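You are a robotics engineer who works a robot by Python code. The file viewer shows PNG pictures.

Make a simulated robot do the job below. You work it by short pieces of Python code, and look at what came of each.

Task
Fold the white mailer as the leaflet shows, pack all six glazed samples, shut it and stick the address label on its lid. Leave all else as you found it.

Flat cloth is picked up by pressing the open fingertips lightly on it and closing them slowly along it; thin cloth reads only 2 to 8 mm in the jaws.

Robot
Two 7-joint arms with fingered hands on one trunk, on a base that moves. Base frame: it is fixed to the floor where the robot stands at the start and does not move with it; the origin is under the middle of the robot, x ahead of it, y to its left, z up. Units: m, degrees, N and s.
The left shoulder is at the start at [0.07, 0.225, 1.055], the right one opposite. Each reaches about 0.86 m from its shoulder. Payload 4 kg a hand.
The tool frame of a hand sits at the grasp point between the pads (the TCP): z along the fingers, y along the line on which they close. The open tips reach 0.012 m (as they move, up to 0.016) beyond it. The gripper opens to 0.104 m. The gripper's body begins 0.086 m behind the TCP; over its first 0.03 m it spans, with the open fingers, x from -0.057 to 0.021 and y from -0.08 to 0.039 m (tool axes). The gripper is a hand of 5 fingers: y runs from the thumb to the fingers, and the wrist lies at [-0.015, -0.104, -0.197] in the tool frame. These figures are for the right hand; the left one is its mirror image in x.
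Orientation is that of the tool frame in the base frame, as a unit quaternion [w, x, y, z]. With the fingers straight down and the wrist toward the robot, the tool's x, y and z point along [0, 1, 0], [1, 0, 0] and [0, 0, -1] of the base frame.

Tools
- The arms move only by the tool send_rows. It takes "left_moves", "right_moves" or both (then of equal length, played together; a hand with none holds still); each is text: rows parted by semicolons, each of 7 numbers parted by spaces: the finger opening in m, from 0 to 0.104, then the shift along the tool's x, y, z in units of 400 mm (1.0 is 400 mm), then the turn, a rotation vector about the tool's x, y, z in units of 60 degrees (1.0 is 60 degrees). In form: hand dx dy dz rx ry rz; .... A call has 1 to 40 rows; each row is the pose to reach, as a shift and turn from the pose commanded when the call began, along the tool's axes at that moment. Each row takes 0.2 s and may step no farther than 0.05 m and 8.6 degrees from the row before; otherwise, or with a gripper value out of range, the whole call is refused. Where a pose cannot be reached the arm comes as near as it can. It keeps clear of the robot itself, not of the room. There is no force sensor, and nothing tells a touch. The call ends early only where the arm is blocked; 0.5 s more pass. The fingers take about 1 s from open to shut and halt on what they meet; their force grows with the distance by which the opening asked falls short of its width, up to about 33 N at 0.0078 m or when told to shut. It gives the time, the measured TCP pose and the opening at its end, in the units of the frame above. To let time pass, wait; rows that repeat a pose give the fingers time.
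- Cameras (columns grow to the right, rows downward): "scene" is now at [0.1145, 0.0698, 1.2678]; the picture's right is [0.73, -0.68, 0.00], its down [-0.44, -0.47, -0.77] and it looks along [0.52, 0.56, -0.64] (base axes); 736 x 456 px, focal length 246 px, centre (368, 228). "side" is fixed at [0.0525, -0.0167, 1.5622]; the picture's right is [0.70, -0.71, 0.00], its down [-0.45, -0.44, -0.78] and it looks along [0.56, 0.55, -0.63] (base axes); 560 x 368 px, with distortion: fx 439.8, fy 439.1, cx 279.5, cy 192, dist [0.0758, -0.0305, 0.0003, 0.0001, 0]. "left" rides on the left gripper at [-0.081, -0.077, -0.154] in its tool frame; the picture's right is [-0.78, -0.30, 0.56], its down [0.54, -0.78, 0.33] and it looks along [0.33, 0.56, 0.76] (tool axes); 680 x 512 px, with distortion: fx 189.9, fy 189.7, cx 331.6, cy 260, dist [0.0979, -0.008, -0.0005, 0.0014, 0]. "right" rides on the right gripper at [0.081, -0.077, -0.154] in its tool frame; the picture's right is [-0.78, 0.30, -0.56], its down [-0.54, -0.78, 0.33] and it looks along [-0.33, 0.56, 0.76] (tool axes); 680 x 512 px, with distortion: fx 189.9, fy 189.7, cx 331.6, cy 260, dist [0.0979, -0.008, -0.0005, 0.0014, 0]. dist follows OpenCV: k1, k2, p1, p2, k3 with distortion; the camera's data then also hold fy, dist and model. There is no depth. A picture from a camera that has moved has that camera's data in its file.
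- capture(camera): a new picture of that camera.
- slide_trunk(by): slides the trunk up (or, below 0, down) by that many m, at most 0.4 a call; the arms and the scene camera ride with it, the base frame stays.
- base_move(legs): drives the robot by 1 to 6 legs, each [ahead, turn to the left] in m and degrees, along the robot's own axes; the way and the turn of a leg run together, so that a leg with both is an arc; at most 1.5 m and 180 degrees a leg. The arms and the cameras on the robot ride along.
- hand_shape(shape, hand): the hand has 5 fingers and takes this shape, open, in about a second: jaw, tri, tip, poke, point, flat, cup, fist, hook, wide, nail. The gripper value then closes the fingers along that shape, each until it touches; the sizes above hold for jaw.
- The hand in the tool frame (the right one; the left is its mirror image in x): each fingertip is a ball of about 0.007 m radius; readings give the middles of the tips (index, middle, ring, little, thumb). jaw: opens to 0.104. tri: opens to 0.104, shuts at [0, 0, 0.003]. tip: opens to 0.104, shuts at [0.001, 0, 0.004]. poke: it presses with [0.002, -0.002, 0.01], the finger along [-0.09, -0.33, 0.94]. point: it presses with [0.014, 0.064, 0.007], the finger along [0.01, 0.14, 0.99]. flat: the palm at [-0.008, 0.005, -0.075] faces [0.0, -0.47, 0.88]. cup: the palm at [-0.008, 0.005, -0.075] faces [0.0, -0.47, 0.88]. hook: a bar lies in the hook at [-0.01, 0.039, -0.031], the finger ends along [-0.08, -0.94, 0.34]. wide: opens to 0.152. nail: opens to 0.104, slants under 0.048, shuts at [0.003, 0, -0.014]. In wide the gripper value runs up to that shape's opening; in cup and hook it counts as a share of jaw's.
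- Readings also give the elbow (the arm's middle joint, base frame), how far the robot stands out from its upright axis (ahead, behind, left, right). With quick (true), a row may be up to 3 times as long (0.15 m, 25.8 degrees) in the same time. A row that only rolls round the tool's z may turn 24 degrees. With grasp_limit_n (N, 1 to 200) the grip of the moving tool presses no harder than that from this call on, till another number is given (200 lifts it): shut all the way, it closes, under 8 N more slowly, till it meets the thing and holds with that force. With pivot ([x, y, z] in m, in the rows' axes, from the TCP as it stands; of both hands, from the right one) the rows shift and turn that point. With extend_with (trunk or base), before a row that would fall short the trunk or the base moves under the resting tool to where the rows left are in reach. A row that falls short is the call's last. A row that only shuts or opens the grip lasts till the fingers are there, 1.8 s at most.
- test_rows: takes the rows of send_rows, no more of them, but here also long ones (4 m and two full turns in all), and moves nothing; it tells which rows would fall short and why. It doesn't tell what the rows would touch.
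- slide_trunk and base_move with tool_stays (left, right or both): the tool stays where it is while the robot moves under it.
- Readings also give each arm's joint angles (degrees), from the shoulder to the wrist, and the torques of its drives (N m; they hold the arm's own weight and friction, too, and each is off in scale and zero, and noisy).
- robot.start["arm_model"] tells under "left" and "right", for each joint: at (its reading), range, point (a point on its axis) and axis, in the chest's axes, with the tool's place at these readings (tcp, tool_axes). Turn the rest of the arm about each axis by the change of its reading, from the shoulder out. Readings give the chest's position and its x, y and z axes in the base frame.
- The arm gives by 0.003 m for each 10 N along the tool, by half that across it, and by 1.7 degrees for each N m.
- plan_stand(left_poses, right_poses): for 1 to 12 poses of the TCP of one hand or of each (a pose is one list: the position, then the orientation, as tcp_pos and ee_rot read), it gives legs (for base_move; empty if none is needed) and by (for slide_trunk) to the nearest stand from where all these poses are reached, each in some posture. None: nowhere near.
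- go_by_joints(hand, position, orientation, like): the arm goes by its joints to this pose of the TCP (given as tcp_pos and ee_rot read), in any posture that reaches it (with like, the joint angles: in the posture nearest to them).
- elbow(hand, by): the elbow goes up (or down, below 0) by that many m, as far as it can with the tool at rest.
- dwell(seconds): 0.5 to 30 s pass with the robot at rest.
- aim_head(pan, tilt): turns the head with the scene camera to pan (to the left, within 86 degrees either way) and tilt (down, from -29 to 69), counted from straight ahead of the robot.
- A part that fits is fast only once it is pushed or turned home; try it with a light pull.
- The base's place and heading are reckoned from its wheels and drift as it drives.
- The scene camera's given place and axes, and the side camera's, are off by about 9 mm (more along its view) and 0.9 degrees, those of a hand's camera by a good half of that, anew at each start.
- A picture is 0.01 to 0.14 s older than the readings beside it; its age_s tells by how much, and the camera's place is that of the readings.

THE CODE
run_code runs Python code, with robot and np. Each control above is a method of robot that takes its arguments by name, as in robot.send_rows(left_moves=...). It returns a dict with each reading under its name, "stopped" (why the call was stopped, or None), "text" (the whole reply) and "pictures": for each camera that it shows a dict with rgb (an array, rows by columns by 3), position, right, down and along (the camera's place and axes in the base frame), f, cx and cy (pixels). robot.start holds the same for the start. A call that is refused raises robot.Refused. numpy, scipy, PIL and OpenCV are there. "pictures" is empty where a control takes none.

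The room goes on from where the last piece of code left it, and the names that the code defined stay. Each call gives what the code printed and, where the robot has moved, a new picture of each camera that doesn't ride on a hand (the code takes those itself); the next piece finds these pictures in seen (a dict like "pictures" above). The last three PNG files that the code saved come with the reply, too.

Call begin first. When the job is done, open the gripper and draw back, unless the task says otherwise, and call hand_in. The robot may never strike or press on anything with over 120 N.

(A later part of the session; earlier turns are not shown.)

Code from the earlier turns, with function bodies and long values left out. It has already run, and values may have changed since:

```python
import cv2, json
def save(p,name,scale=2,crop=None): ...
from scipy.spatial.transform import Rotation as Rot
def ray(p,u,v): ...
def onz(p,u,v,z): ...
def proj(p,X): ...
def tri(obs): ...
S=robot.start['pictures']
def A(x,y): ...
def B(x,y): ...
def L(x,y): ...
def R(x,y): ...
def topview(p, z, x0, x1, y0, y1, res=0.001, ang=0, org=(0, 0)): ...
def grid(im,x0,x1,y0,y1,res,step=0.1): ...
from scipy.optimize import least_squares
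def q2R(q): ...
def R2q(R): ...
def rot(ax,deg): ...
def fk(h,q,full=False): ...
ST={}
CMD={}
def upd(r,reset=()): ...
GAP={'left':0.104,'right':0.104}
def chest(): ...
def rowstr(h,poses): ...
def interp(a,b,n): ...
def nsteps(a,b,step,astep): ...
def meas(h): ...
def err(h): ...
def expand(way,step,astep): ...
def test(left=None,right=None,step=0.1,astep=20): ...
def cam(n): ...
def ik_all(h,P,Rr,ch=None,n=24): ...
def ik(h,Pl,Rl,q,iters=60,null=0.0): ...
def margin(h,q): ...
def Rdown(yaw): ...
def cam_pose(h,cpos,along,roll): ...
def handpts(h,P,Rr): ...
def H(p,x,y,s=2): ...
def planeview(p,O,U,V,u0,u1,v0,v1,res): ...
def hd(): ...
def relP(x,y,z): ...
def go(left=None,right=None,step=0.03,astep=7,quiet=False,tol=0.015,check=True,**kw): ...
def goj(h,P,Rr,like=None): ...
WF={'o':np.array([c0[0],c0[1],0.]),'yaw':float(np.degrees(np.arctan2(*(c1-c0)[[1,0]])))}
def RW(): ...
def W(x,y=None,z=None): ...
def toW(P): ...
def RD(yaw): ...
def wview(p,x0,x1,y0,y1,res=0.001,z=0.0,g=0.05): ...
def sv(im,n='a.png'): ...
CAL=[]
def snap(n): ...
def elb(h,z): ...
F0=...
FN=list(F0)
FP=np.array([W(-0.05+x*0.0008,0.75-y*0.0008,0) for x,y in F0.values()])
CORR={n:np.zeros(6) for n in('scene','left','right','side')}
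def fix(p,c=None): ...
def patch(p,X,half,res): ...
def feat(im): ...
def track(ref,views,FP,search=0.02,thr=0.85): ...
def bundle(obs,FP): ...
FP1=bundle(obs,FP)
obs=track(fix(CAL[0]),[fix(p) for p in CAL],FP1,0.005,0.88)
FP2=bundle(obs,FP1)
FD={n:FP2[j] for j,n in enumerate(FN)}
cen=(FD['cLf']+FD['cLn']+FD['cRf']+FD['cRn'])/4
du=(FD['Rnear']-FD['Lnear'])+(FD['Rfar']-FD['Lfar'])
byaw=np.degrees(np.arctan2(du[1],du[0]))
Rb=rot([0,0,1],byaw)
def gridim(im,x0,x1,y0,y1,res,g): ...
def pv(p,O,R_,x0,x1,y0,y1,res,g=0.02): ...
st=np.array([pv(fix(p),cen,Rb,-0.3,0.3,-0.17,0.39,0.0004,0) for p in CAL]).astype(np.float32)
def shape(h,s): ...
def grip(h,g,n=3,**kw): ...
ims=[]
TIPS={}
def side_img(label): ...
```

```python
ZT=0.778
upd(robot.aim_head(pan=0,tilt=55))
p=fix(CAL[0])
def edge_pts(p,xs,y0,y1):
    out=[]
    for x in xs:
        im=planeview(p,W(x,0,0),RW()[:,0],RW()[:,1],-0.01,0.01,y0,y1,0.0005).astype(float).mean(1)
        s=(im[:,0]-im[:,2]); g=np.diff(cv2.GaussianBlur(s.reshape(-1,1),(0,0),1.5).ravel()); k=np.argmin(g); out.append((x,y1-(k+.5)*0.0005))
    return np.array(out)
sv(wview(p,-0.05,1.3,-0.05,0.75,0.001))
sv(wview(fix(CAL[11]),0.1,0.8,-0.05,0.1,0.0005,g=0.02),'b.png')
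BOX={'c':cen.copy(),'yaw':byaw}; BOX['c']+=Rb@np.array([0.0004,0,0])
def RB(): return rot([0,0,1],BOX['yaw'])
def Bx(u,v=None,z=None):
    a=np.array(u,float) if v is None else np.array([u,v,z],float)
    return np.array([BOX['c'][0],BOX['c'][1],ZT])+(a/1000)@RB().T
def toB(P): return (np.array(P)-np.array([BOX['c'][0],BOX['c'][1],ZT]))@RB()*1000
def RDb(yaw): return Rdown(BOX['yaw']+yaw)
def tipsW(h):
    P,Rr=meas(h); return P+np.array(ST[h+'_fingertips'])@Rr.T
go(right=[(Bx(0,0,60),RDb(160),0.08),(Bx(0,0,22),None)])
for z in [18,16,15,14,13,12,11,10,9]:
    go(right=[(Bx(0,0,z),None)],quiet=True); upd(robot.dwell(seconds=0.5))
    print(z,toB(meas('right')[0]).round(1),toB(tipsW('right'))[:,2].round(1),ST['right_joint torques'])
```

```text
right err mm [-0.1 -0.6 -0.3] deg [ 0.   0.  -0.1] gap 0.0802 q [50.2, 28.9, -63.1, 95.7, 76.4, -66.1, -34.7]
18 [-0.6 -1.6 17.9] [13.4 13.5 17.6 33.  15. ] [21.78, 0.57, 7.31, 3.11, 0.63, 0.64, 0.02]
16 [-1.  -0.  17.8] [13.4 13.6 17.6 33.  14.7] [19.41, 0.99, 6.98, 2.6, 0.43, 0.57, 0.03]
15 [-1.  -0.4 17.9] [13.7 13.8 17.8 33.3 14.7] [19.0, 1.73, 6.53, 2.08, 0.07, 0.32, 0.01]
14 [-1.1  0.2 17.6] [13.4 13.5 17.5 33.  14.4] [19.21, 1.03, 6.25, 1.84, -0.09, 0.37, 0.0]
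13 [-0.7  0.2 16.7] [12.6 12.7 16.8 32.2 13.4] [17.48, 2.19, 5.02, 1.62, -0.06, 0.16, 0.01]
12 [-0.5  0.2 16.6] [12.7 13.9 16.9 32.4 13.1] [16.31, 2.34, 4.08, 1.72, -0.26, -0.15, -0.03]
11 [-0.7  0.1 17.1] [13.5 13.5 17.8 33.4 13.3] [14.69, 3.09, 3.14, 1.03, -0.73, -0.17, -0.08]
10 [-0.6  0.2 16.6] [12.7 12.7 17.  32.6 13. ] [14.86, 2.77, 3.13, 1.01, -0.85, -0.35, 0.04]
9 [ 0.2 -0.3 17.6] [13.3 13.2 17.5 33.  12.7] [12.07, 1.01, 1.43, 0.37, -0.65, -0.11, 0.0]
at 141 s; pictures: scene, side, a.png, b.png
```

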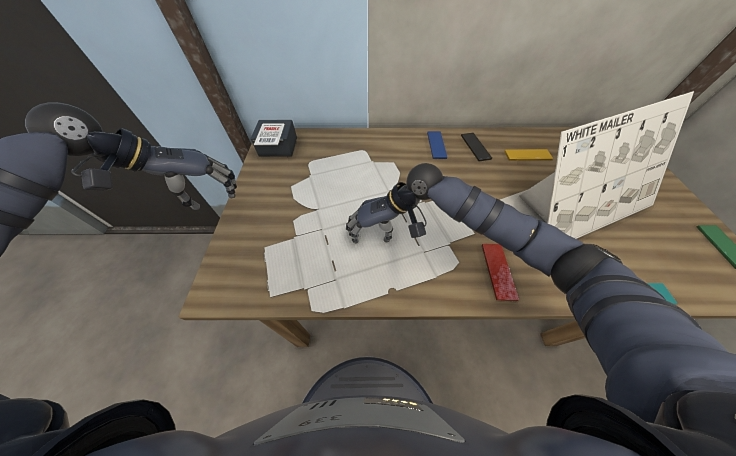

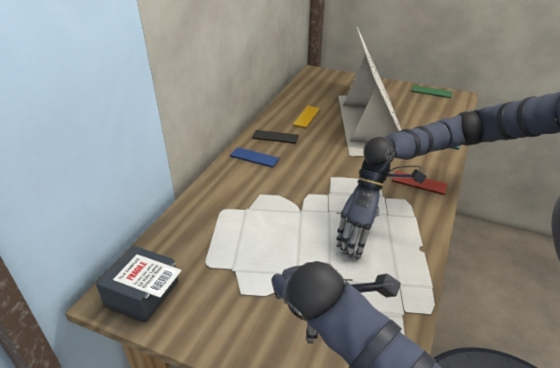

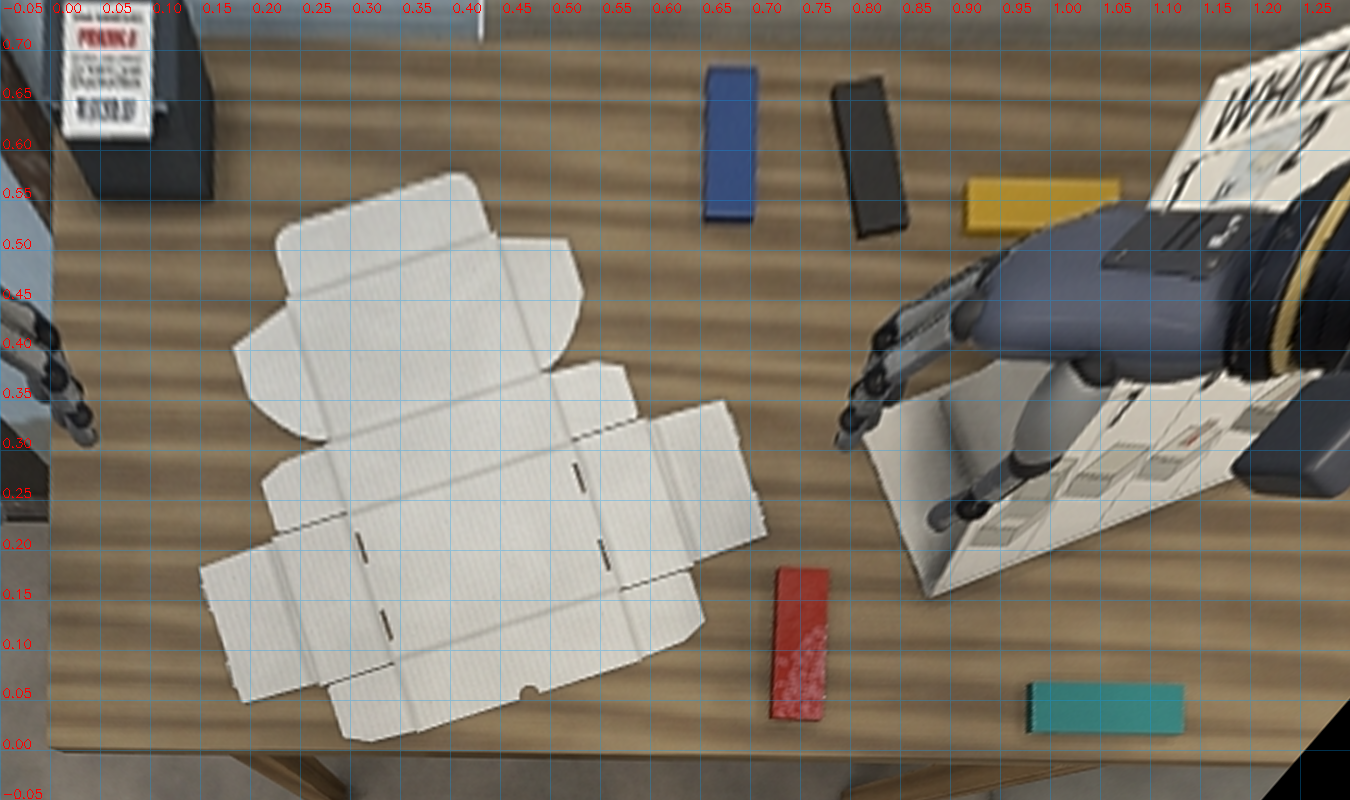

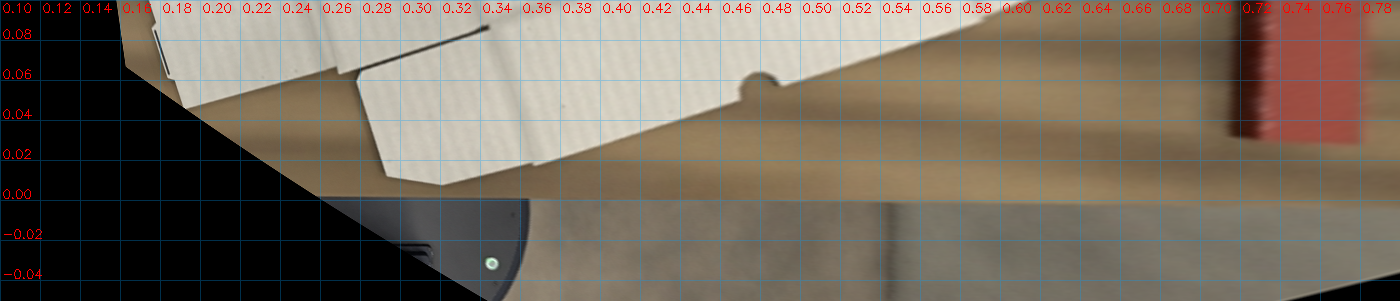

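```python
go(right=[(Bx(0,0,40),None,0.06),(Bx(40,0,130),None)])
def tiltR(R_,axis,deg): return R_@rot(axis,deg)
for P,R_ in [(Bx(60,-20,130),tiltR(RDb(140),[1,0,0],-30)),(Bx(60,-20,110),tiltR(RDb(140),[0,1,0],30)),(Bx(60,-40,130),tiltR(RDb(130),[0,1,0],-22))]:
    try:
        go(right=[(P,R_)],step=0.04); robot.dwell(seconds=0.5); CAL.append(snap('right'))
    except RuntimeError as e: print(e)
go(right=[(W(0.68,0.18,0.16),RD(150))],step=0.04)
for P,R_ in [(Bx(-60,20,130),tiltR(RDb(10),[1,0,0],-30)),(Bx(-60,20,110),tiltR(RDb(10),[0,1,0],-30)),(Bx(-60,20,130),tiltR(RDb(10),[0,1,0],22))]:
    try:
        go(left=[(P,R_)],step=0.04); robot.dwell(seconds=0.5); CAL.append(snap('left'))
    except RuntimeError as e: print(e)
go(left=[(W(0.12,0.18,0.16),RD(30))],step=0.04)
obs=track(fix(CAL[0]),[fix(p) for p in CAL],FP2,0.008,0.88); FP3=bundle(obs,FP2)
print(FP3[:,2].round(4))
```

```text
right err mm [0.2 0.4 0.5] deg [ 0.1 -0.1 -0.2] gap 0.0596 q [59.9, 34.1, -57.2, 100.7, 86.5, -76.2, -31.3]
right err mm [ 1.4 -0.1  0.2] deg [ 0.2  0.2 -0.1] gap 0.0596 q [31.9, 51.0, -41.1, 115.8, 90.8, -40.0, -33.8]
right err mm [ 0.4 -0.3  0.1] deg [ 0.1 -0.2  0.3] gap 0.0596 q [54.0, 35.9, -53.1, 89.2, 100.9, -78.4, -17.1]
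right err mm [ 0.9 -0.6 -0.4] deg [-0.1 -0.   0.1] gap 0.0596 q [56.1, 42.9, -64.8, 131.6, 40.6, -77.5, 14.1]
right err mm [ 0.3 -1.1 -0.1] deg [ 0.  -0.  -0.1] gap 0.0596 q [53.0, 72.5, -49.9, 114.8, 97.0, -64.1, -24.6]
left err mm [-0.3 -1.3 -0.5] deg [-0.3  0.1  0.2] gap 0.0594 q [30.7, 44.7, -41.6, 119.6, 69.3, -40.9, -14.3]
left err mm [-1.  -0.  -0.2] deg [-0.1  0.1 -0.3] gap 0.0594 q [50.8, 32.1, -49.9, 92.3, 92.9, -75.9, -7.7]
left err mm [-0.6 -2.1  0.6] deg [-0.1 -0.3  0.2] gap 0.0594 q [55.7, 34.5, -63.4, 124.6, 40.6, -78.1, 8.7]
left err mm [-0.3 -0.3  0.9] deg [-0.1 -0.1 -0. ] gap 0.0594 q [46.6, 75.4, -43.1, 112.1, 100.6, -65.2, -30.7]
n 428 median px 0.05636012039357752 90% 0.17811921347013993
scene [ 5.6595 -6.1779 -0.0009] [-0.5366  0.3369  0.5918]
left [-1.6703  0.938  -0.9262] [ 0.1936  0.2019 -0.1177]
right [2.5187 0.4115 5.8474] [ 0.5541  0.2485 -0.2214]
[0.7837 0.7837 0.7836 0.7836 0.7833 0.7834 0.7834 0.7836 0.7838 0.7843 0.7841 0.784  0.7838 0.7838 0.7835 0.7835 0.7833 0.7832 0.783  0.7833 0.7829 0.7836
 0.784  0.7836 0.7837 0.7832 0.7834 0.783  0.7832]
at 161 s; pictures: scene, side
```

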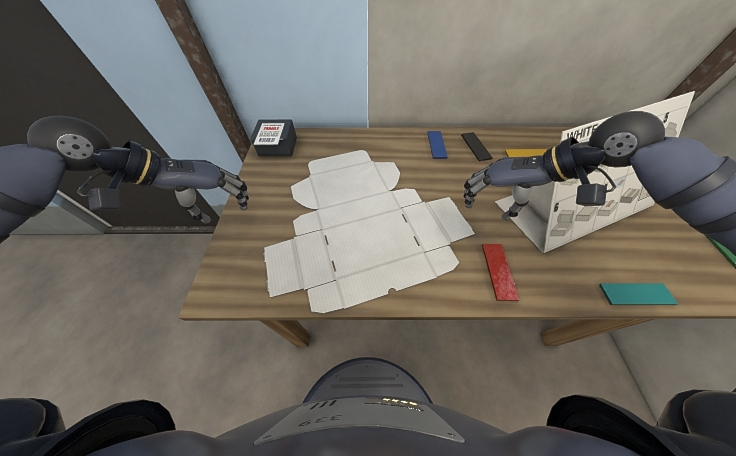

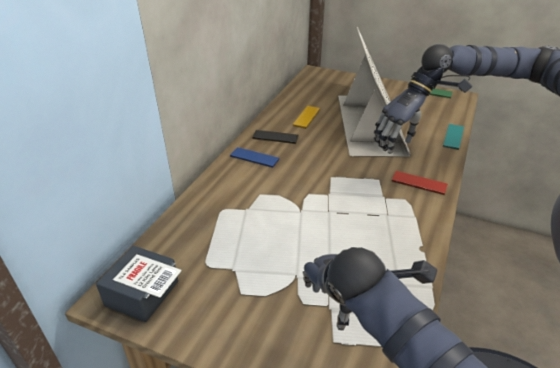

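```python
ZT=0.782
FD={n:FP3[j] for j,n in enumerate(FN)}
cen=(FD['cLf']+FD['cLn']+FD['cRf']+FD['cRn'])/4
du=(FD['Rnear']-FD['Lnear'])+(FD['Rfar']-FD['Lfar']); BOX['yaw']=float(np.degrees(np.arctan2(du[1],du[0]))); BOX['c']=cen-RB()@np.array([0.0004,0,0])
# side camera
ps=dict(S['side']); ps['name']='side'
for srch in (0.03,0.006):
    ob=track(fix(CAL[0]),[fix(ps)],FP3,srch,0.85)
    s=least_squares(lambda c:np.r_[((proj(fix(ps,c),FP3[[o[1] for o in ob]])-np.array([o[2] for o in ob]))/0.3).ravel(),c/np.r_[[0.03]*3,[0.03]*3]],CORR['side'],loss='soft_l1',x_scale=0.001)
    CORR['side']=s.x; print(len(ob),s.x,np.median(np.abs(s.fun))*0.3)
# table frame
def tab_edge(p):
    pts=[]
    for x in np.arange(0.05,1.2,0.05):
        im=planeview(p,W(x,0,0),RW()[:,0],RW()[:,1],-0.01,0.01,-0.03,0.02,0.0005).astype(float).mean(1)
        s=(im[:,0]-im[:,2]); pts.append(np.r_[x,s[::6].round()])
    return np.array(pts)
sv(wview(fix(CAL[11]),0.2,1.0,-0.04,0.04,0.0005,g=0.02),'b.png')
def mir(pl): return [(-u,v) for u,v in pl]
earF=[(118,-79),(186,-79),(190,-83),(190,-133),(165,-146),(118,-149)]
earK=[(u,-v+0.6) for u,v in earF]
dust=[(110,155),(122,156),(138,166),(152,181),(165,200),(175,219),(175,272),(110,295)]
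inner=[(202.2,-74),(275.5,-71),(275.5,-55),(278.5,-53),(278.5,-27),(275.5,-25),(275.5,25),(278.5,27),(278.5,53),(275.5,55),(275.5,71),(202.2,74)]
notch=[(10*np.cos(a),-151+10.5*np.sin(a)) for a in np.linspace(0,np.pi,7)]
PAN={ # parent, hinge point, hinge axis (right-handed: positive folds up), outline
'B':(None,None,None,[(-120.5,-76.5),(120.5,-76.5),(120.5,76.5),(-120.5,76.5)]),
'F':('B',(0,-76.5),(-1,0),[(-118,-76.5),(118,-76.5),(118,-151)]+notch+[(-118,-151)]),
'FR':('F',(118,0),(0,-1),earF),'FL':('F',(-118,0),(0,1),mir(earF)),
'K':('B',(0,76.5),(1,0),[(-118,76.5),(118,76.5),(118,152),(-118,152)]),
'KR':('K',(118,0),(0,-1),earK),'KL':('K',(-118,0),(0,1),mir(earK)),
'D':('K',(0,152),(1,0),[(-110,152),(110,152),(110,301),(-110,301)]),
'DR':('D',(110,0),(0,-1),dust),'DL':('D',(-110,0),(0,1),mir(dust)),
'T':('D',(0,301),(1,0),[(-105,301),(105,301),(105,351),(102,361),(95,368),(85,371),(-85,371),(-95,368),(-102,361),(-105,351)]),
'SR':('B',(120.5,0),(0,-1),[(120.5,-78),(196.5,-78),(196.5,78),(120.5,78)]),'SL':('B',(-120.5,0),(0,1),mir([(120.5,-78),(196.5,-78),(196.5,78),(120.5,78)])),
'PR':('SR',(196.5,0),(0,-1),[(196.5,-74),(202.2,-74),(202.2,74),(196.5,74)]),'PL':('SL',(-196.5,0),(0,1),mir([(196.5,-74),(202.2,-74),(202.2,74),(196.5,74)])),
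'IR':('PR',(202.2,0),(0,-1),inner),'IL':('PL',(-202.2,0),(0,1),mir(inner))}
ANG={k:0. for k in PAN if k!='B'}
ZH=0.8
def ptf(n,ang=None):
    ang=ang or ANG
    if n=='B': return np.eye(3),np.zeros(3)
    par,hp,ax,_=PAN[n]; Rp,tp=ptf(par,ang); Ri=rot([ax[0],ax[1],0],ang[n]); h=np.array([hp[0],hp[1],ZH])
    return Rp@Ri,Rp@(h-Ri@h)+tp
def ppt(n,uv,ang=None,off=0.):
    R_,t=ptf(n,ang); uv=np.atleast_2d(np.array(uv,float)); return np.c_[uv,np.full(len(uv),ZH+off)]@R_.T+t
SLOTS=[[(su*112.3,sv_*25),(su*116.5,sv_*25),(su*116.5,sv_*56),(su*112.3,sv_*56)] for su in(1,-1) for sv_ in(1,-1)]
def overlay(p,scale=3,crop=None,ang=None,draw=True,pad=25,names=None):
    allp=np.vstack([Bx(ppt(n,PAN[n][3],ang)) for n in PAN])
    if crop is None:
        D=(allp-p['position'])@p['along']; uv=proj(p,allp[D>0.05]); h,w=p['rgb'].shape[:2]
        crop=(int(max(0,uv[:,0].min()-pad)),int(max(0,uv[:,1].min()-pad)),int(min(w,uv[:,0].max()+pad)),int(min(h,uv[:,1].max()+pad)))
    im=cv2.resize(p['rgb'][crop[1]:crop[3],crop[0]:crop[2]],None,fx=scale,fy=scale,interpolation=cv2.INTER_CUBIC)
    if draw:
        ov=im.copy()
        for n,pl in [(n,PAN[n][3]) for n in (names or PAN)]+[('B',s) for s in SLOTS]:
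            pl=np.array(pl+pl[:1],float); pl=np.vstack([np.linspace(pl[i],pl[i+1],6) for i in range(len(pl)-1)])
            X=Bx(ppt(n,pl,ang,0.7)); D=X-p['position']; zz=D@p['along']; ok=(zz>0.02)&(np.linalg.norm(D,axis=1)<2.9*zz)
            uv=((proj(p,X)-np.array(crop[:2])+.5)*scale-.5)
            for i in range(len(uv)-1):
                if ok[i] and ok[i+1]: cv2.line(ov,tuple((uv[i]*16).astype(int)),tuple((uv[i+1]*16).astype(int)),(255,0,0),1,cv2.LINE_AA,4)
        im=cv2.addWeighted(ov,.7,im,.3,0)
    print(p.get('name'),'crop',crop,'scale',scale)
    return im
sv(overlay(fix(CAL[0]),4)); sv(overlay(fix(ps),4),'c.png')
```

```text
26 [ 0.0053  0.0197 -0.0246  0.0026 -0.0038 -0.0098] 0.07373315349320819
26 [ 0.0054  0.02   -0.0247  0.0029 -0.0039 -0.0099] 0.08836037296848076
scene crop (237, 124, 499, 338) scale 4
side crop (179, 151, 459, 368) scale 4
at 161 s; pictures: b.png, a.png, c.png
```

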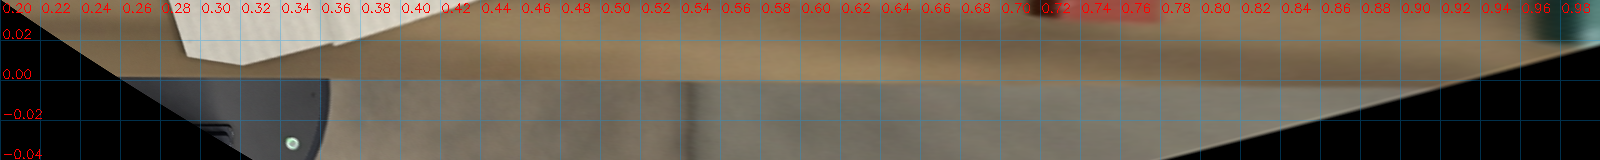

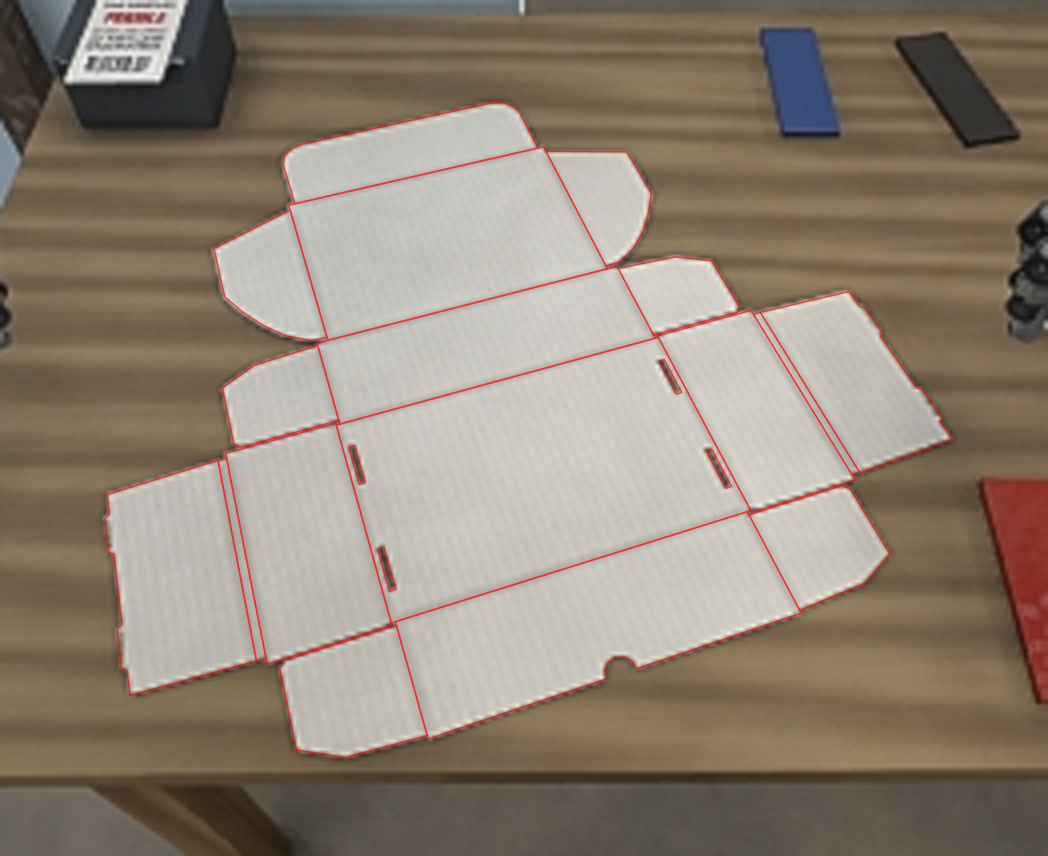

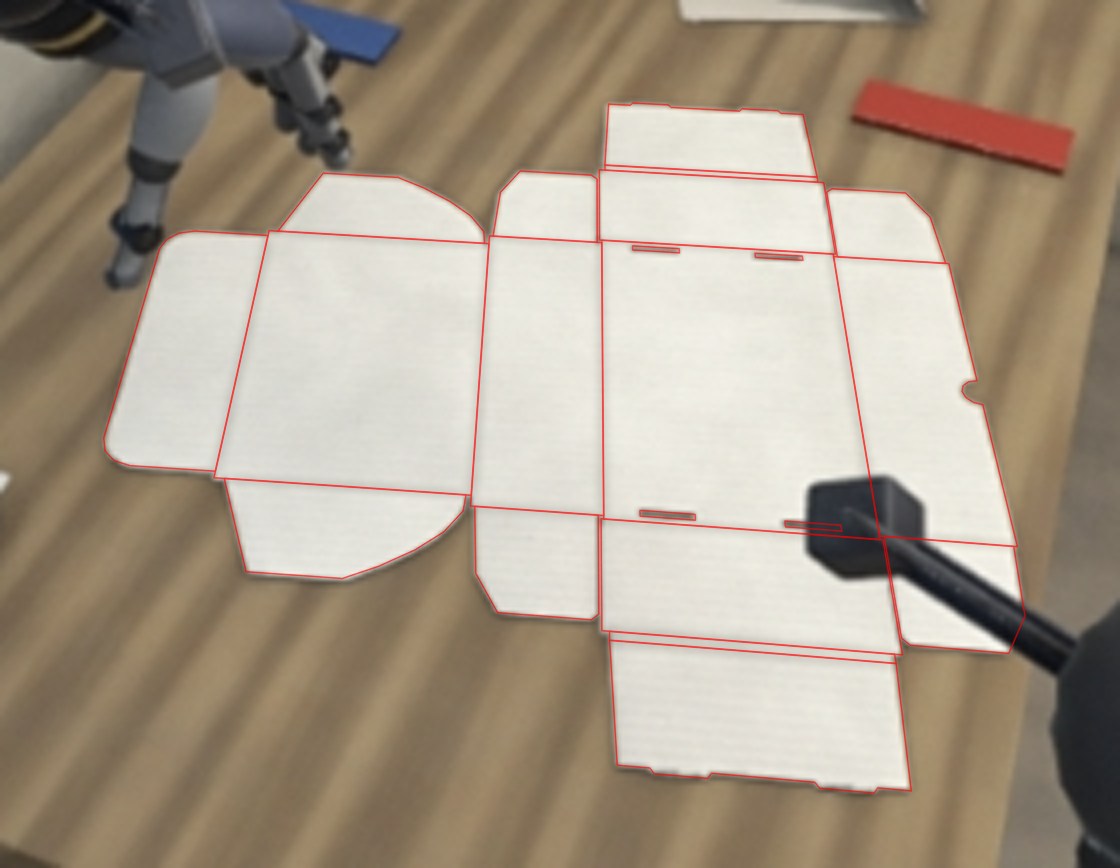

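```python
WF['o']=W(0,0.004,0)*np.array([1,1,0]); WF['yaw']-=0.45
def side_to_W():
    q=fix(dict(S['side'],name='side')); return toW(q['position']),RW().T@np.array([q['right'],q['down'],q['along']]).T
SIDEW=side_to_W()
def look(n):
    p=snap(n)
    if n=='side':
        p=dict(p); p['position']=W(SIDEW[0]); p['right'],p['down'],p['along']=(RW()@SIDEW[1]).T; return p
    return fix(p)
def boxW(): return toW(Bx(0,0,0))[:2].round(4), round(BOX['yaw']-WF['yaw'],2)
print(boxW())
def drag(h,target,yaw_t,hyaw,at=(0,0),gap=0.09,zp=11,lift=45):
    go(**{h:[(Bx(at[0],at[1],lift),RDb(hyaw),gap)]},quiet=True)
    go(**{h:[(Bx(at[0],at[1],18),None),(Bx(at[0],at[1],zp),None)]},step=0.01,quiet=True)
    BOX['c']=W(target[0],target[1],0); BOX['yaw']=WF['yaw']+yaw_t
    go(**{h:[(Bx(at[0],at[1],zp),RDb(hyaw))]},step=0.01,astep=2)
    go(**{h:[(Bx(at[0],at[1],lift),None)]},step=0.015,quiet=True)
drag('right',(0.36,0.088),0,160)
go(right=[(W(0.62,0.15,0.16),RD(150))])
sv(overlay(look('scene'),4))
```

```text
(array([0.4319, 0.197 ]), 18.32)
right err mm [-0.3 -1.5  2.1] deg [ 0.5  0.3 -0.2] gap 0.0889 q [44.0, 25.2, -73.4, 117.8, 42.0, -66.2, 13.0]
right err mm [-0.1 -0.9 -0.8] deg [0.2 0.1 0.2] gap 0.0893 q [50.4, 68.2, -47.0, 125.2, 87.8, -65.5, -9.9]
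scene crop (194, 147, 486, 372) scale 4
at 171 s; pictures: scene, side, a.png
```

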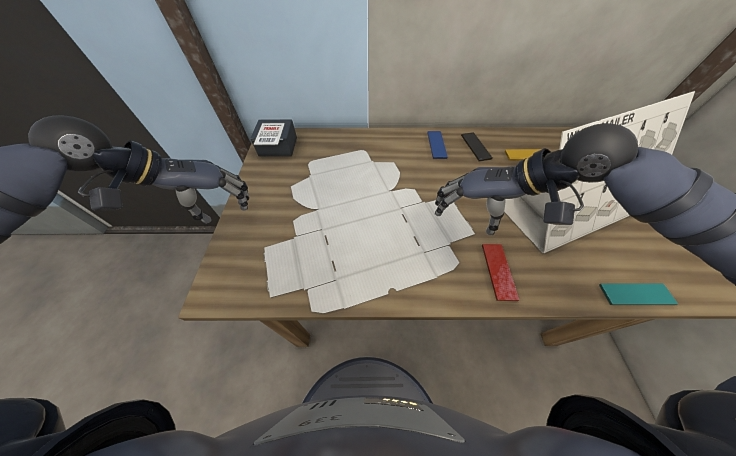

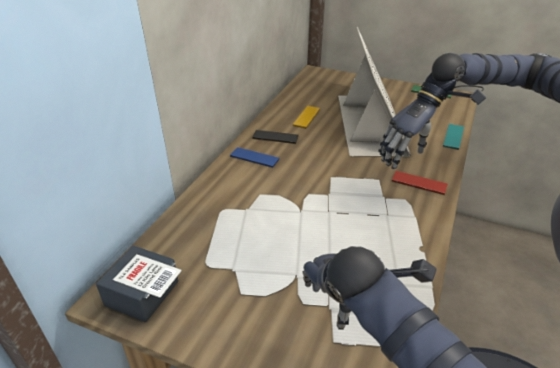

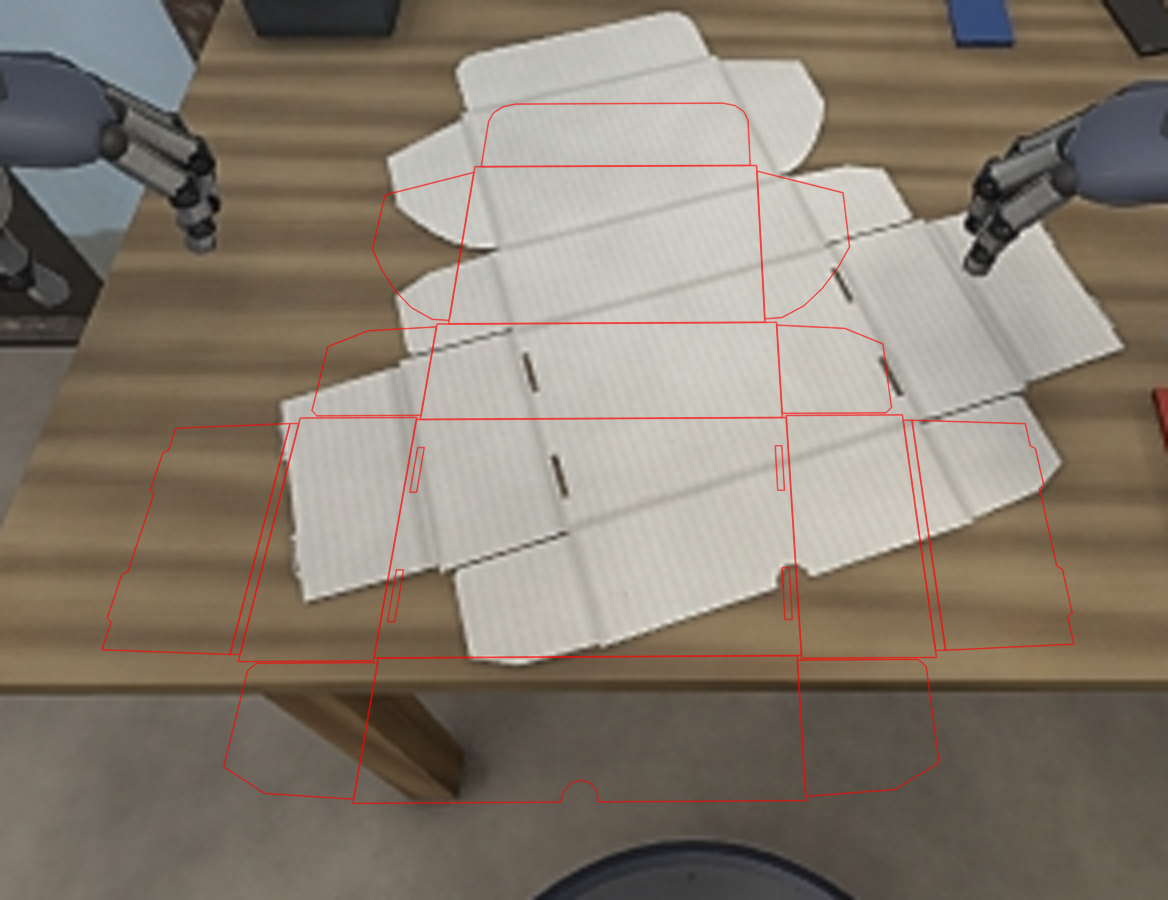

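```python
BOX['yaw']=float(np.degrees(np.arctan2(du[1],du[0]))); BOX['c']=cen-RB()@np.array([0.0004,0,0])
from scipy.ndimage import map_coordinates
from matplotlib.path import Path as MP
```

```text
Traceback (most recent call last):
  File "code27", line 4, in <module>
    from matplotlib.path import Path as MP
ModuleNotFoundError: No module named 'matplotlib'
at 171 s; pictures: none, as the robot has not moved
```

```python
from scipy.ndimage import map_coordinates
def samples(step=6):
    out=[]
    for n in PAN:
        if n in('PR','PL'): continue
        pl=np.array(PAN[n][3]+PAN[n][3][:1],float)
        for i in range(len(pl)-1):
            a,b=pl[i],pl[i+1]; Ln=np.linalg.norm(b-a)
            if Ln<8: continue
            k=max(1,int(Ln/step))
            for t in (np.arange(k)+.5)/k: out.append((n,a+(b-a)*t,(b-a)/Ln))
    return out
SMP=samples(); SN=np.array([s[0] for s in SMP]); SUV=np.array([s[1] for s in SMP]); STG=np.array([s[2] for s in SMP])
def model_pts(ang,box):
    X=np.zeros((len(SMP),3)); T=np.zeros((len(SMP),3))
    for n in set(SN):
        m=SN==n; R_,t=ptf(n,ang); X[m]=np.c_[SUV[m],np.full(m.sum(),ZH+0.3)]@R_.T+t; T[m]=np.c_[STG[m],np.zeros(m.sum())]@R_.T
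    Rb_=rot([0,0,1],box[2]); return np.array([box[0],box[1],ZT])+X@Rb_.T/1000,T@Rb_.T
def inpoly(pts,poly):
    x,y=pts.T; ins=np.zeros(len(pts),bool); poly=np.array(poly,float)
    for i in range(len(poly)):
        (x1,y1),(x2,y2)=poly[i],poly[(i+1)%len(poly)]
        if y1==y2: continue
        ins^=((y1>y)!=(y2>y))&(x<(x2-x1)*(y-y1)/(y2-y1)+x1)
    return ins
def visible(p,X,ang,box):
    Rb_=rot([0,0,1],box[2]); o=np.array([box[0],box[1],ZT]); C=(p['position']-o)@Rb_*1000; Xl=(X-o)@Rb_*1000; vis=np.ones(len(X),bool)
    for n in PAN:
        R_,t=ptf(n,ang); c=(C-t)@R_; x=(Xl-t)@R_; dz=x[:,2]-c[2]; dz[np.abs(dz)<1e-9]=1e-9
        s=(ZH-c[2])/dz; hit=c+(x-c)*s[:,None]
        vis&=~((s>0)&((1-s)*np.linalg.norm(x-c,axis=1)>5)&(SN!=n)&inpoly(hit[:,:2],PAN[n][3]))
    D=X-p['position']; zz=D@p['along']; vis&=(zz>0.02)&(np.linalg.norm(D,axis=1)<2.9*zz)
    return vis
def fit(ps,free,ranges=(8,5,3,2),verbose=True,minG=5,use=None):
    def unpack(x):
        ang=dict(ANG); box=[BOX['c'][0],BOX['c'][1],BOX['yaw']]
        for k,v in zip(free,x):
            if k=='x': box[0]+=v/1000
            elif k=='y': box[1]+=v/1000
            elif k=='yaw': box[2]+=v
            else: ang[k]+=v
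        return ang,box
    x=np.zeros(len(free)); pre=[]
    for p in ps:
        im=p['rgb'].astype(np.float32); g=cv2.GaussianBlur(im[...,2],(0,0),0.6)
        wh=((im.min(-1)>0.72*im.max(-1))&(im.mean(-1)>95)&(im[...,0]>=im[...,2]-2)).astype(np.float32); pre.append((g,wh))
    for rg in ranges:
        ang,box=unpack(x); X,T=model_pts(ang,box); cons=[]
        for p,(g,wh) in zip(ps,pre):
            vis=visible(p,X,ang,box); uv=proj(p,X); d=proj(p,X+T*0.001)-uv; d/=np.linalg.norm(d,axis=1)[:,None]+1e-9; nn=np.c_[-d[:,1],d[:,0]]
            hh,ww=g.shape; vis&=(uv[:,0]>rg+3)&(uv[:,0]<ww-rg-3)&(uv[:,1]>rg+3)&(uv[:,1]<hh-rg-3)
            if use: vis&=np.isin(SN,use)
            idx=np.where(vis)[0]
            if len(idx)==0: cons.append((idx,None,None,None)); continue
            ts=np.arange(-rg-1,rg+1.01,0.25); Q=uv[idx,None]+nn[idx,None]*ts[None,:,None]
            pr=map_coordinates(g,[Q[...,1],Q[...,0]],order=1); G=np.abs(pr[:,8:]-pr[:,:-8])/2; tt=ts[4:-4]
            k=np.argmax(G*(1-0.4*np.abs(tt)/rg),1); gm=G[np.arange(len(idx)),k]; tg=uv[idx]+nn[idx]*tt[k][:,None]
            w1=map_coordinates(wh,(tg+2.5*nn[idx]).T[::-1],order=0); w2=map_coordinates(wh,(tg-2.5*nn[idx]).T[::-1],order=0)
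            ok=(gm>minG)&(k>0)&(k<len(tt)-1)&((w1+w2)>0)
            cons.append((idx[ok],tg[ok],nn[idx][ok],np.minimum(1,gm[ok]/20)))
        def f(x):
            ang,box=unpack(x); X,_=model_pts(ang,box); out=[x*0.02]
            for p,(idx,tg,nn,w) in zip(ps,cons):
                if len(idx): out.append(((proj(p,X[idx])-tg)*nn).sum(1)*w)
            return np.concatenate(out)
        s=least_squares(f,x,loss='cauchy',f_scale=max(0.4,rg/6),max_nfev=15); x=s.x
    ang,box=unpack(x); ANG.update(ang); BOX['c']=np.array([box[0],box[1],ZT]); BOX['yaw']=box[2]
    if verbose: print('fit n',len(s.fun),'med',np.median(np.abs(s.fun)).round(2),boxW(),{k:round(float(ANG[k]),1) for k in free if k in ANG})
    return x
PS=[look(n) for n in('scene','side','left','right')]
print(fit(PS,['x','y','yaw']))
sv(overlay(PS[0],4))
```

```text
fit n 3670 med 0.3 (array([0.4315, 0.1967]), np.float64(18.42)) {}
[-0.2736 -0.44    0.102 ]
scene crop (238, 124, 499, 338) scale 4
at 171 s; pictures: a.png
```

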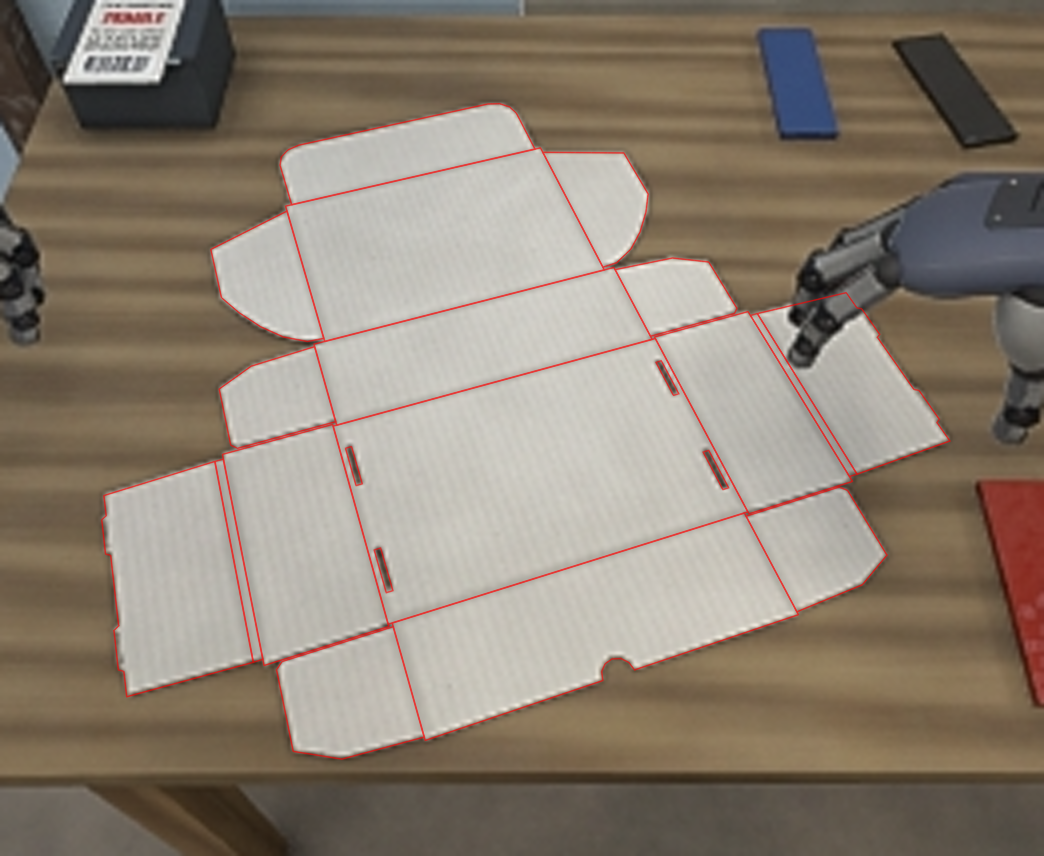

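```python
shape('right','wide'); print(ST['right_fingertips'],ST['right_finger_gap'],GAP)
def force(h,t0,t1):
    c,Rc=chest(); P,RR,pts,axs=fk(h,ST[h+'_joint angles'],True)
    J=np.cross(axs,P-pts); dt=np.array(t1)-np.array(t0)
    F=np.linalg.lstsq(J,-dt,rcond=None)[0]; return (RB().T@Rc@F).round(1)
tz=np.array(ST['right_fingertips'])[:,2].max()*1000; zc=1.5+7.5+tz; print('contact z',zc)
go(right=[(Bx(0,0,50),RDb(170)),(Bx(0,0,zc+5),None)])
t0=ST['right_joint torques']
go(right=[(Bx(0,0,zc-3),None)],step=0.004); print(force('right',t0,ST['right_joint torques']),toB(tipsW('right')).round(1))
go(right=[(Bx(-25,-15,zc-3),None)],step=0.005); print(force('right',t0,ST['right_joint torques']),toB(tipsW('right')).round(1))
PS=[look(n) for n in('scene','side','left')]
sv(overlay(PS[0],4))
```

```text
[[0.0055, 0.0816, -0.0141], [-0.0126, 0.0826, -0.0111], [-0.029, 0.0783, -0.0132], [-0.0436, 0.0728, -0.032], [-0.0006, -0.0825, -0.0124]] 0.1486 {'left': 0.06, 'right': 0.15}
contact z -2.0999999999999996
right err mm [-0.4 -0.3  0.4] deg [0.2 0.1 0.1] gap 0.1505 q [51.9, 27.2, -65.1, 90.0, 83.4, -68.2, -48.6]
right err mm [-0.5  0.2  0.9] deg [0.4 0.2 0.1] gap 0.1505 q [51.2, 27.0, -65.3, 89.2, 83.1, -67.5, -49.5]
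[ 2.9 -1.6  2.9] [[-82.    8.4   9.5]
 [-79.9  25.4   8.9]
 [-76.6  41.9  12.3]
 [-66.   57.9  31. ]
 [ 81.8 -13.6  11.1]]
right err mm [ 0.  -0.2  0.2] deg [0.4 0.2 0.1] gap 0.1501 q [50.8, 26.4, -67.6, 93.1, 80.5, -65.7, -44.4]
[ 2.9 -0.5  3.2] [[-106.9   -7.2    8.8]
 [-103.8   10.4    7. ]
 [-101.5   26.2   11.6]
 [ -92.1   41.9   29.6]
 [  56.9  -29.2   10.4]]
scene crop (237, 124, 499, 338) scale 4
at 177 s; pictures: scene, side, a.png
```

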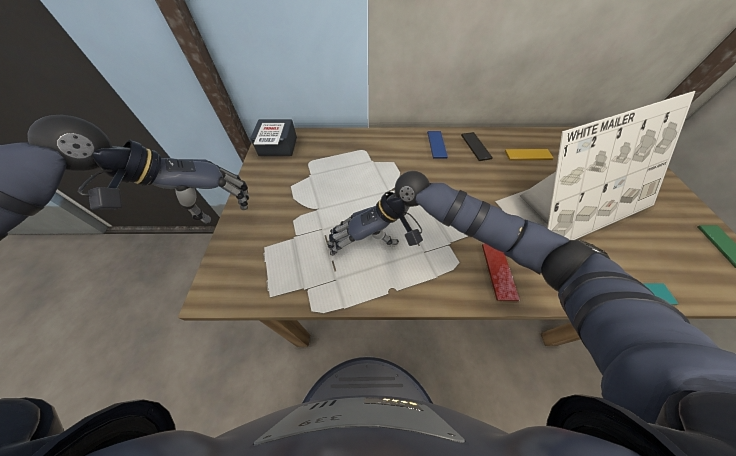

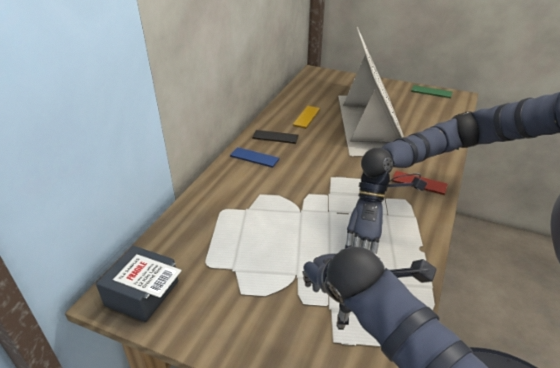

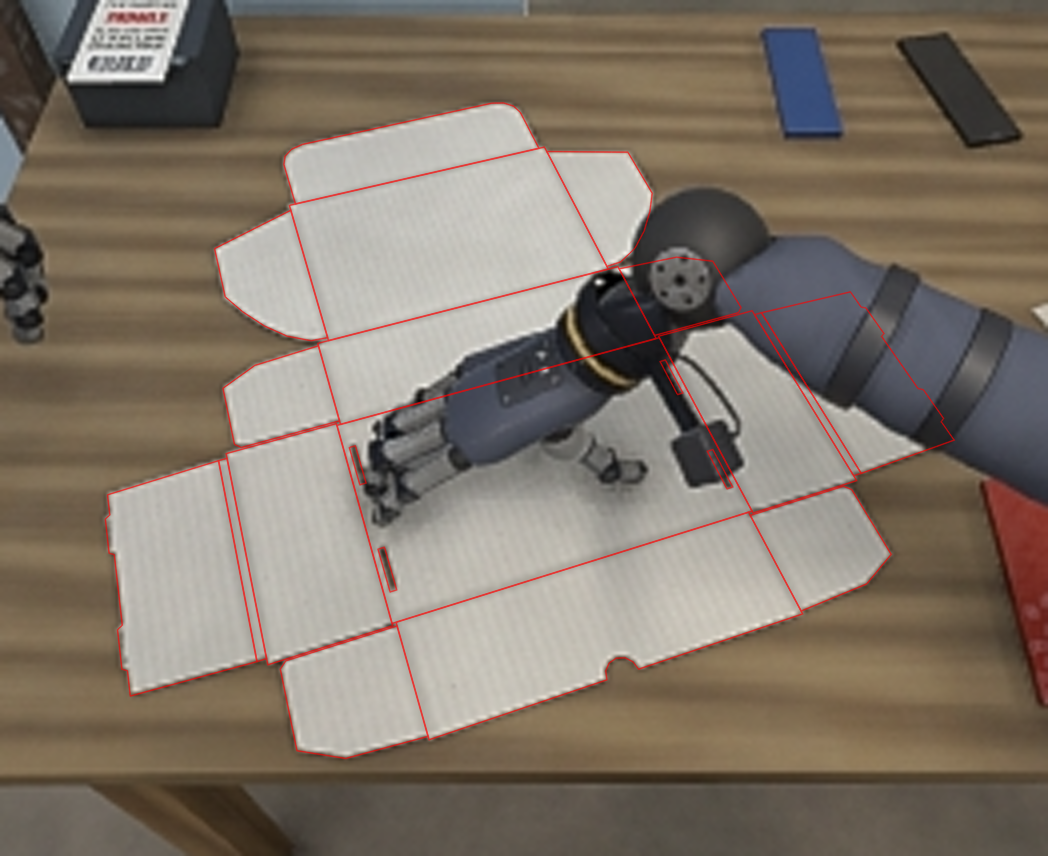

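```python
go(right=[(Bx(-25,-15,zc+6),None),(Bx(10,10,zc+6),None),(Bx(10,10,zc+3),None)],step=0.01,quiet=True); t0=ST['right_joint torques']
for dz in (3,5,7):
    go(right=[(Bx(10,10,zc-dz),None)],step=0.004,quiet=True); print(dz,force('right',t0,ST['right_joint torques']),err('right')[0]*1000,toB(tipsW('right'))[:,2].round(1))
for k in (1,2,3):
    go(right=[(Bx(10-5*k,10-10*k,zc-7),None)],step=0.005,quiet=True); print(force('right',t0,ST['right_joint torques']),RB().T@err('right')[0]*1000,toB(tipsW('right'))[[1,4]].round(1).ravel())
PS=[look(n) for n in('scene','side','left')]
sv(overlay(PS[0],4))
```

```text
3 [-2.   2.3 -2.3] [0.4125 0.3321 0.8   ] [ 9.5  7.7 12.1 30.1 11. ]
5 [-0.6  2.4  0.5] [0.2125 1.0321 1.5   ] [ 8.8  7.6 11.5 29.4  9.1]
7 [0.5 0.5 5.5] [-0.0875  0.6321  2.9   ] [ 8.5  7.3 11.2 29.2  8.2]
[-0.1  6.6  5. ] [-1.0761  0.7751  3.5   ] [-76.3  28.3   8.5  86.  -13.7   8.8]
[0.3 6.1 7.1] [0.1488 1.6587 3.9   ] [-78.   17.    7.8  81.1 -23.3   8.1]
[-0.6  6.9  7.2] [-1.52   0.667  4.   ] [-84.7   6.    7.9  75.5 -33.    7.7]
scene crop (237, 124, 499, 338) scale 4
at 184 s; pictures: scene, side, a.png
```

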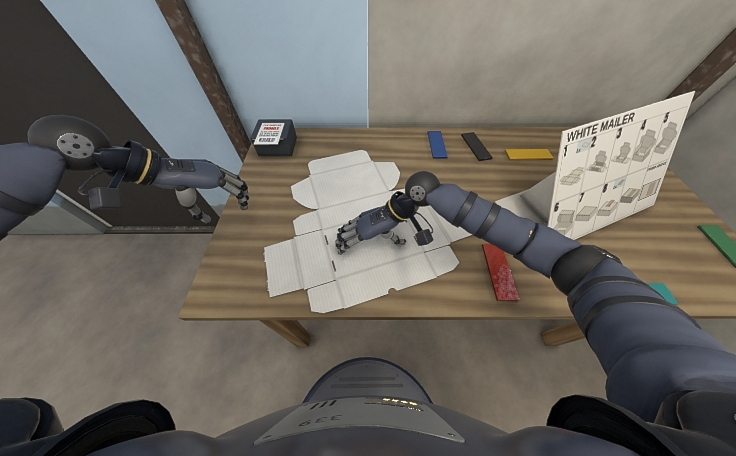

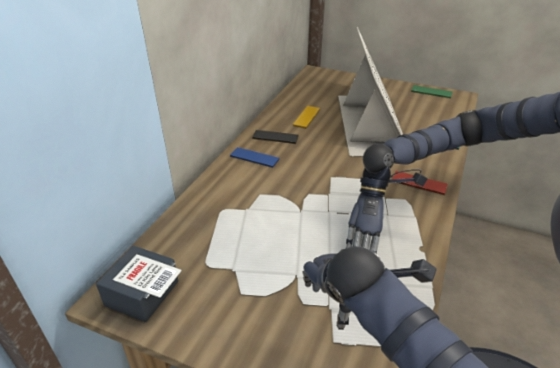

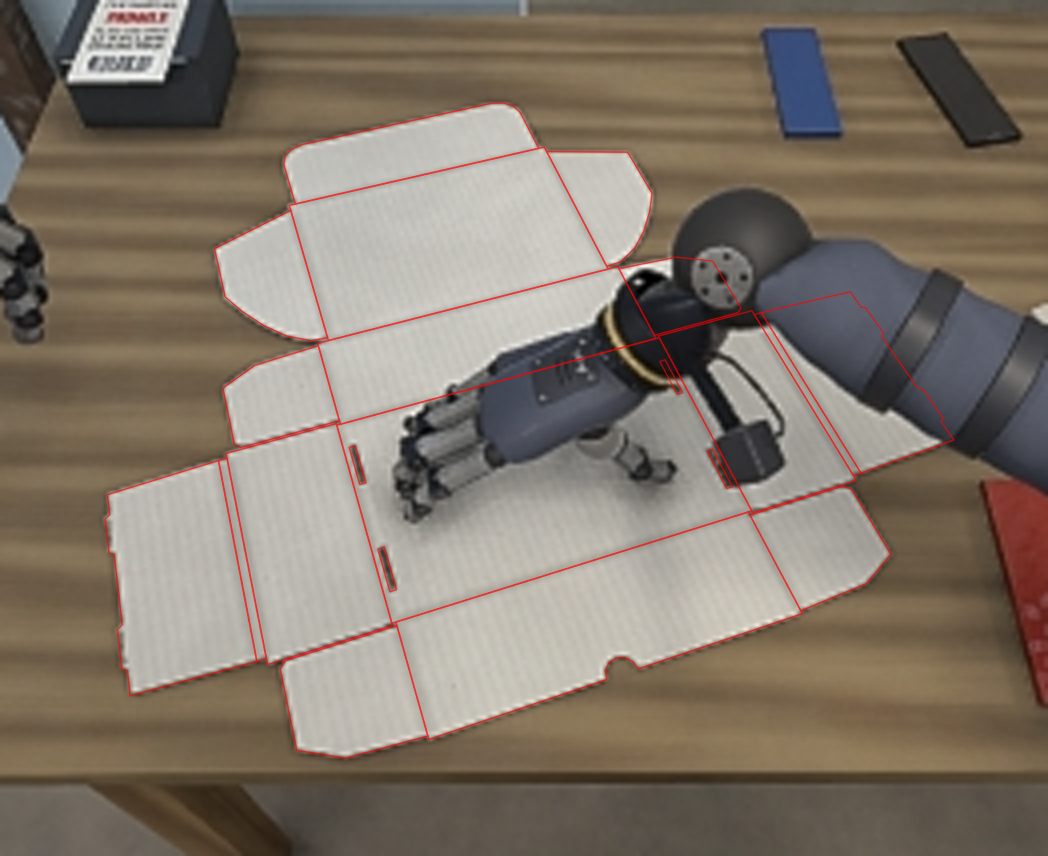

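```python
go(right=[(Bx(0,0,70),None)],quiet=True)
shape('right','nail'); grip('right',0.046); print(ST['right_fingertips'])
def Rt(yaw,tilt=0,roll=0):
    # tilt>0 raises the index side (fingers swing toward +y)
    return RDb(yaw)@rot([1,0,0],-tilt)@rot([0,1,0],roll)
def tipoff(h,i): return np.array(ST[h+'_fingertips'][i])
def at(off,uvz,R_): return (Bx(*uvz)-R_@np.array(off),R_)
TH=tipoff('right',4); R_=Rt(90,5)
print(R_[:,1],R_[:,2])
go(right=[at(TH,(60,-172,50),R_),at(TH,(60,-172,16),R_)])
t0=ST['right_joint torques']
for z in (13,11,10,9,8,7,6):
    go(right=[at(TH,(60,-172,z),R_)],quiet=True); print(z,force('right',t0,ST['right_joint torques']),(err('right')[0]*1000).round(1),toB(tipsW('right'))[[0,4]].round(1).ravel())
    if err('right')[0][2]>0.0018: break
p=look('right'); save(p,'a.png',5,(230,220,420,420))
```

```text
[[0.0015, 0.0295, -0.0133], [-0.0096, -0.0037, -0.0475], [-0.025, -0.0074, -0.0548], [-0.0369, -0.0074, -0.0614], [0.0008, -0.0295, -0.0146]]
[-0.6429  0.7609  0.0872] [-0.0562  0.0666 -0.9962]
right err mm [-0.2 -0.8 -1. ] deg [ 0.   0.3 -0.2] gap 0.0455 q [17.5, 48.7, -59.5, 139.5, 4.7, -75.4, 56.3]
13 [-0.2  0.3 -0.7] [ 0.  -1.2  1.2] [  58.7 -114.1   18.1   59.2 -172.9   14.1]
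11 [-0.7 -0.2  1.1] [-0.5 -0.9  0.4] [  58.5 -113.5   15.3   59.  -172.4   11.3]
10 [-0.2 -1.1  0.2] [ 0.2 -0.5  0.5] [  59.3 -113.7   14.4   59.8 -172.5   10.4]
9 [ 0.2 -0.4  0.6] [-0.2  1.   0.5] [  60.  -112.3   13.4   60.5 -171.1    9.4]
8 [ 0.2 -1.   1.1] [-1.5 -0.6  0.7] [  58.  -112.6   12.6   58.5 -171.5    8.6]
7 [ 0.9 -0.1  0.6] [ 0.5 -0.1 -0.1] [  59.8 -113.5   10.8   60.3 -172.4    6.8]
6 [ 0.1  1.1 -1.4] [-0.4 -0.2 -0.1] [  59.1 -113.     9.8   59.6 -171.9    5.8]
at 194 s; pictures: scene, side, a.png
```

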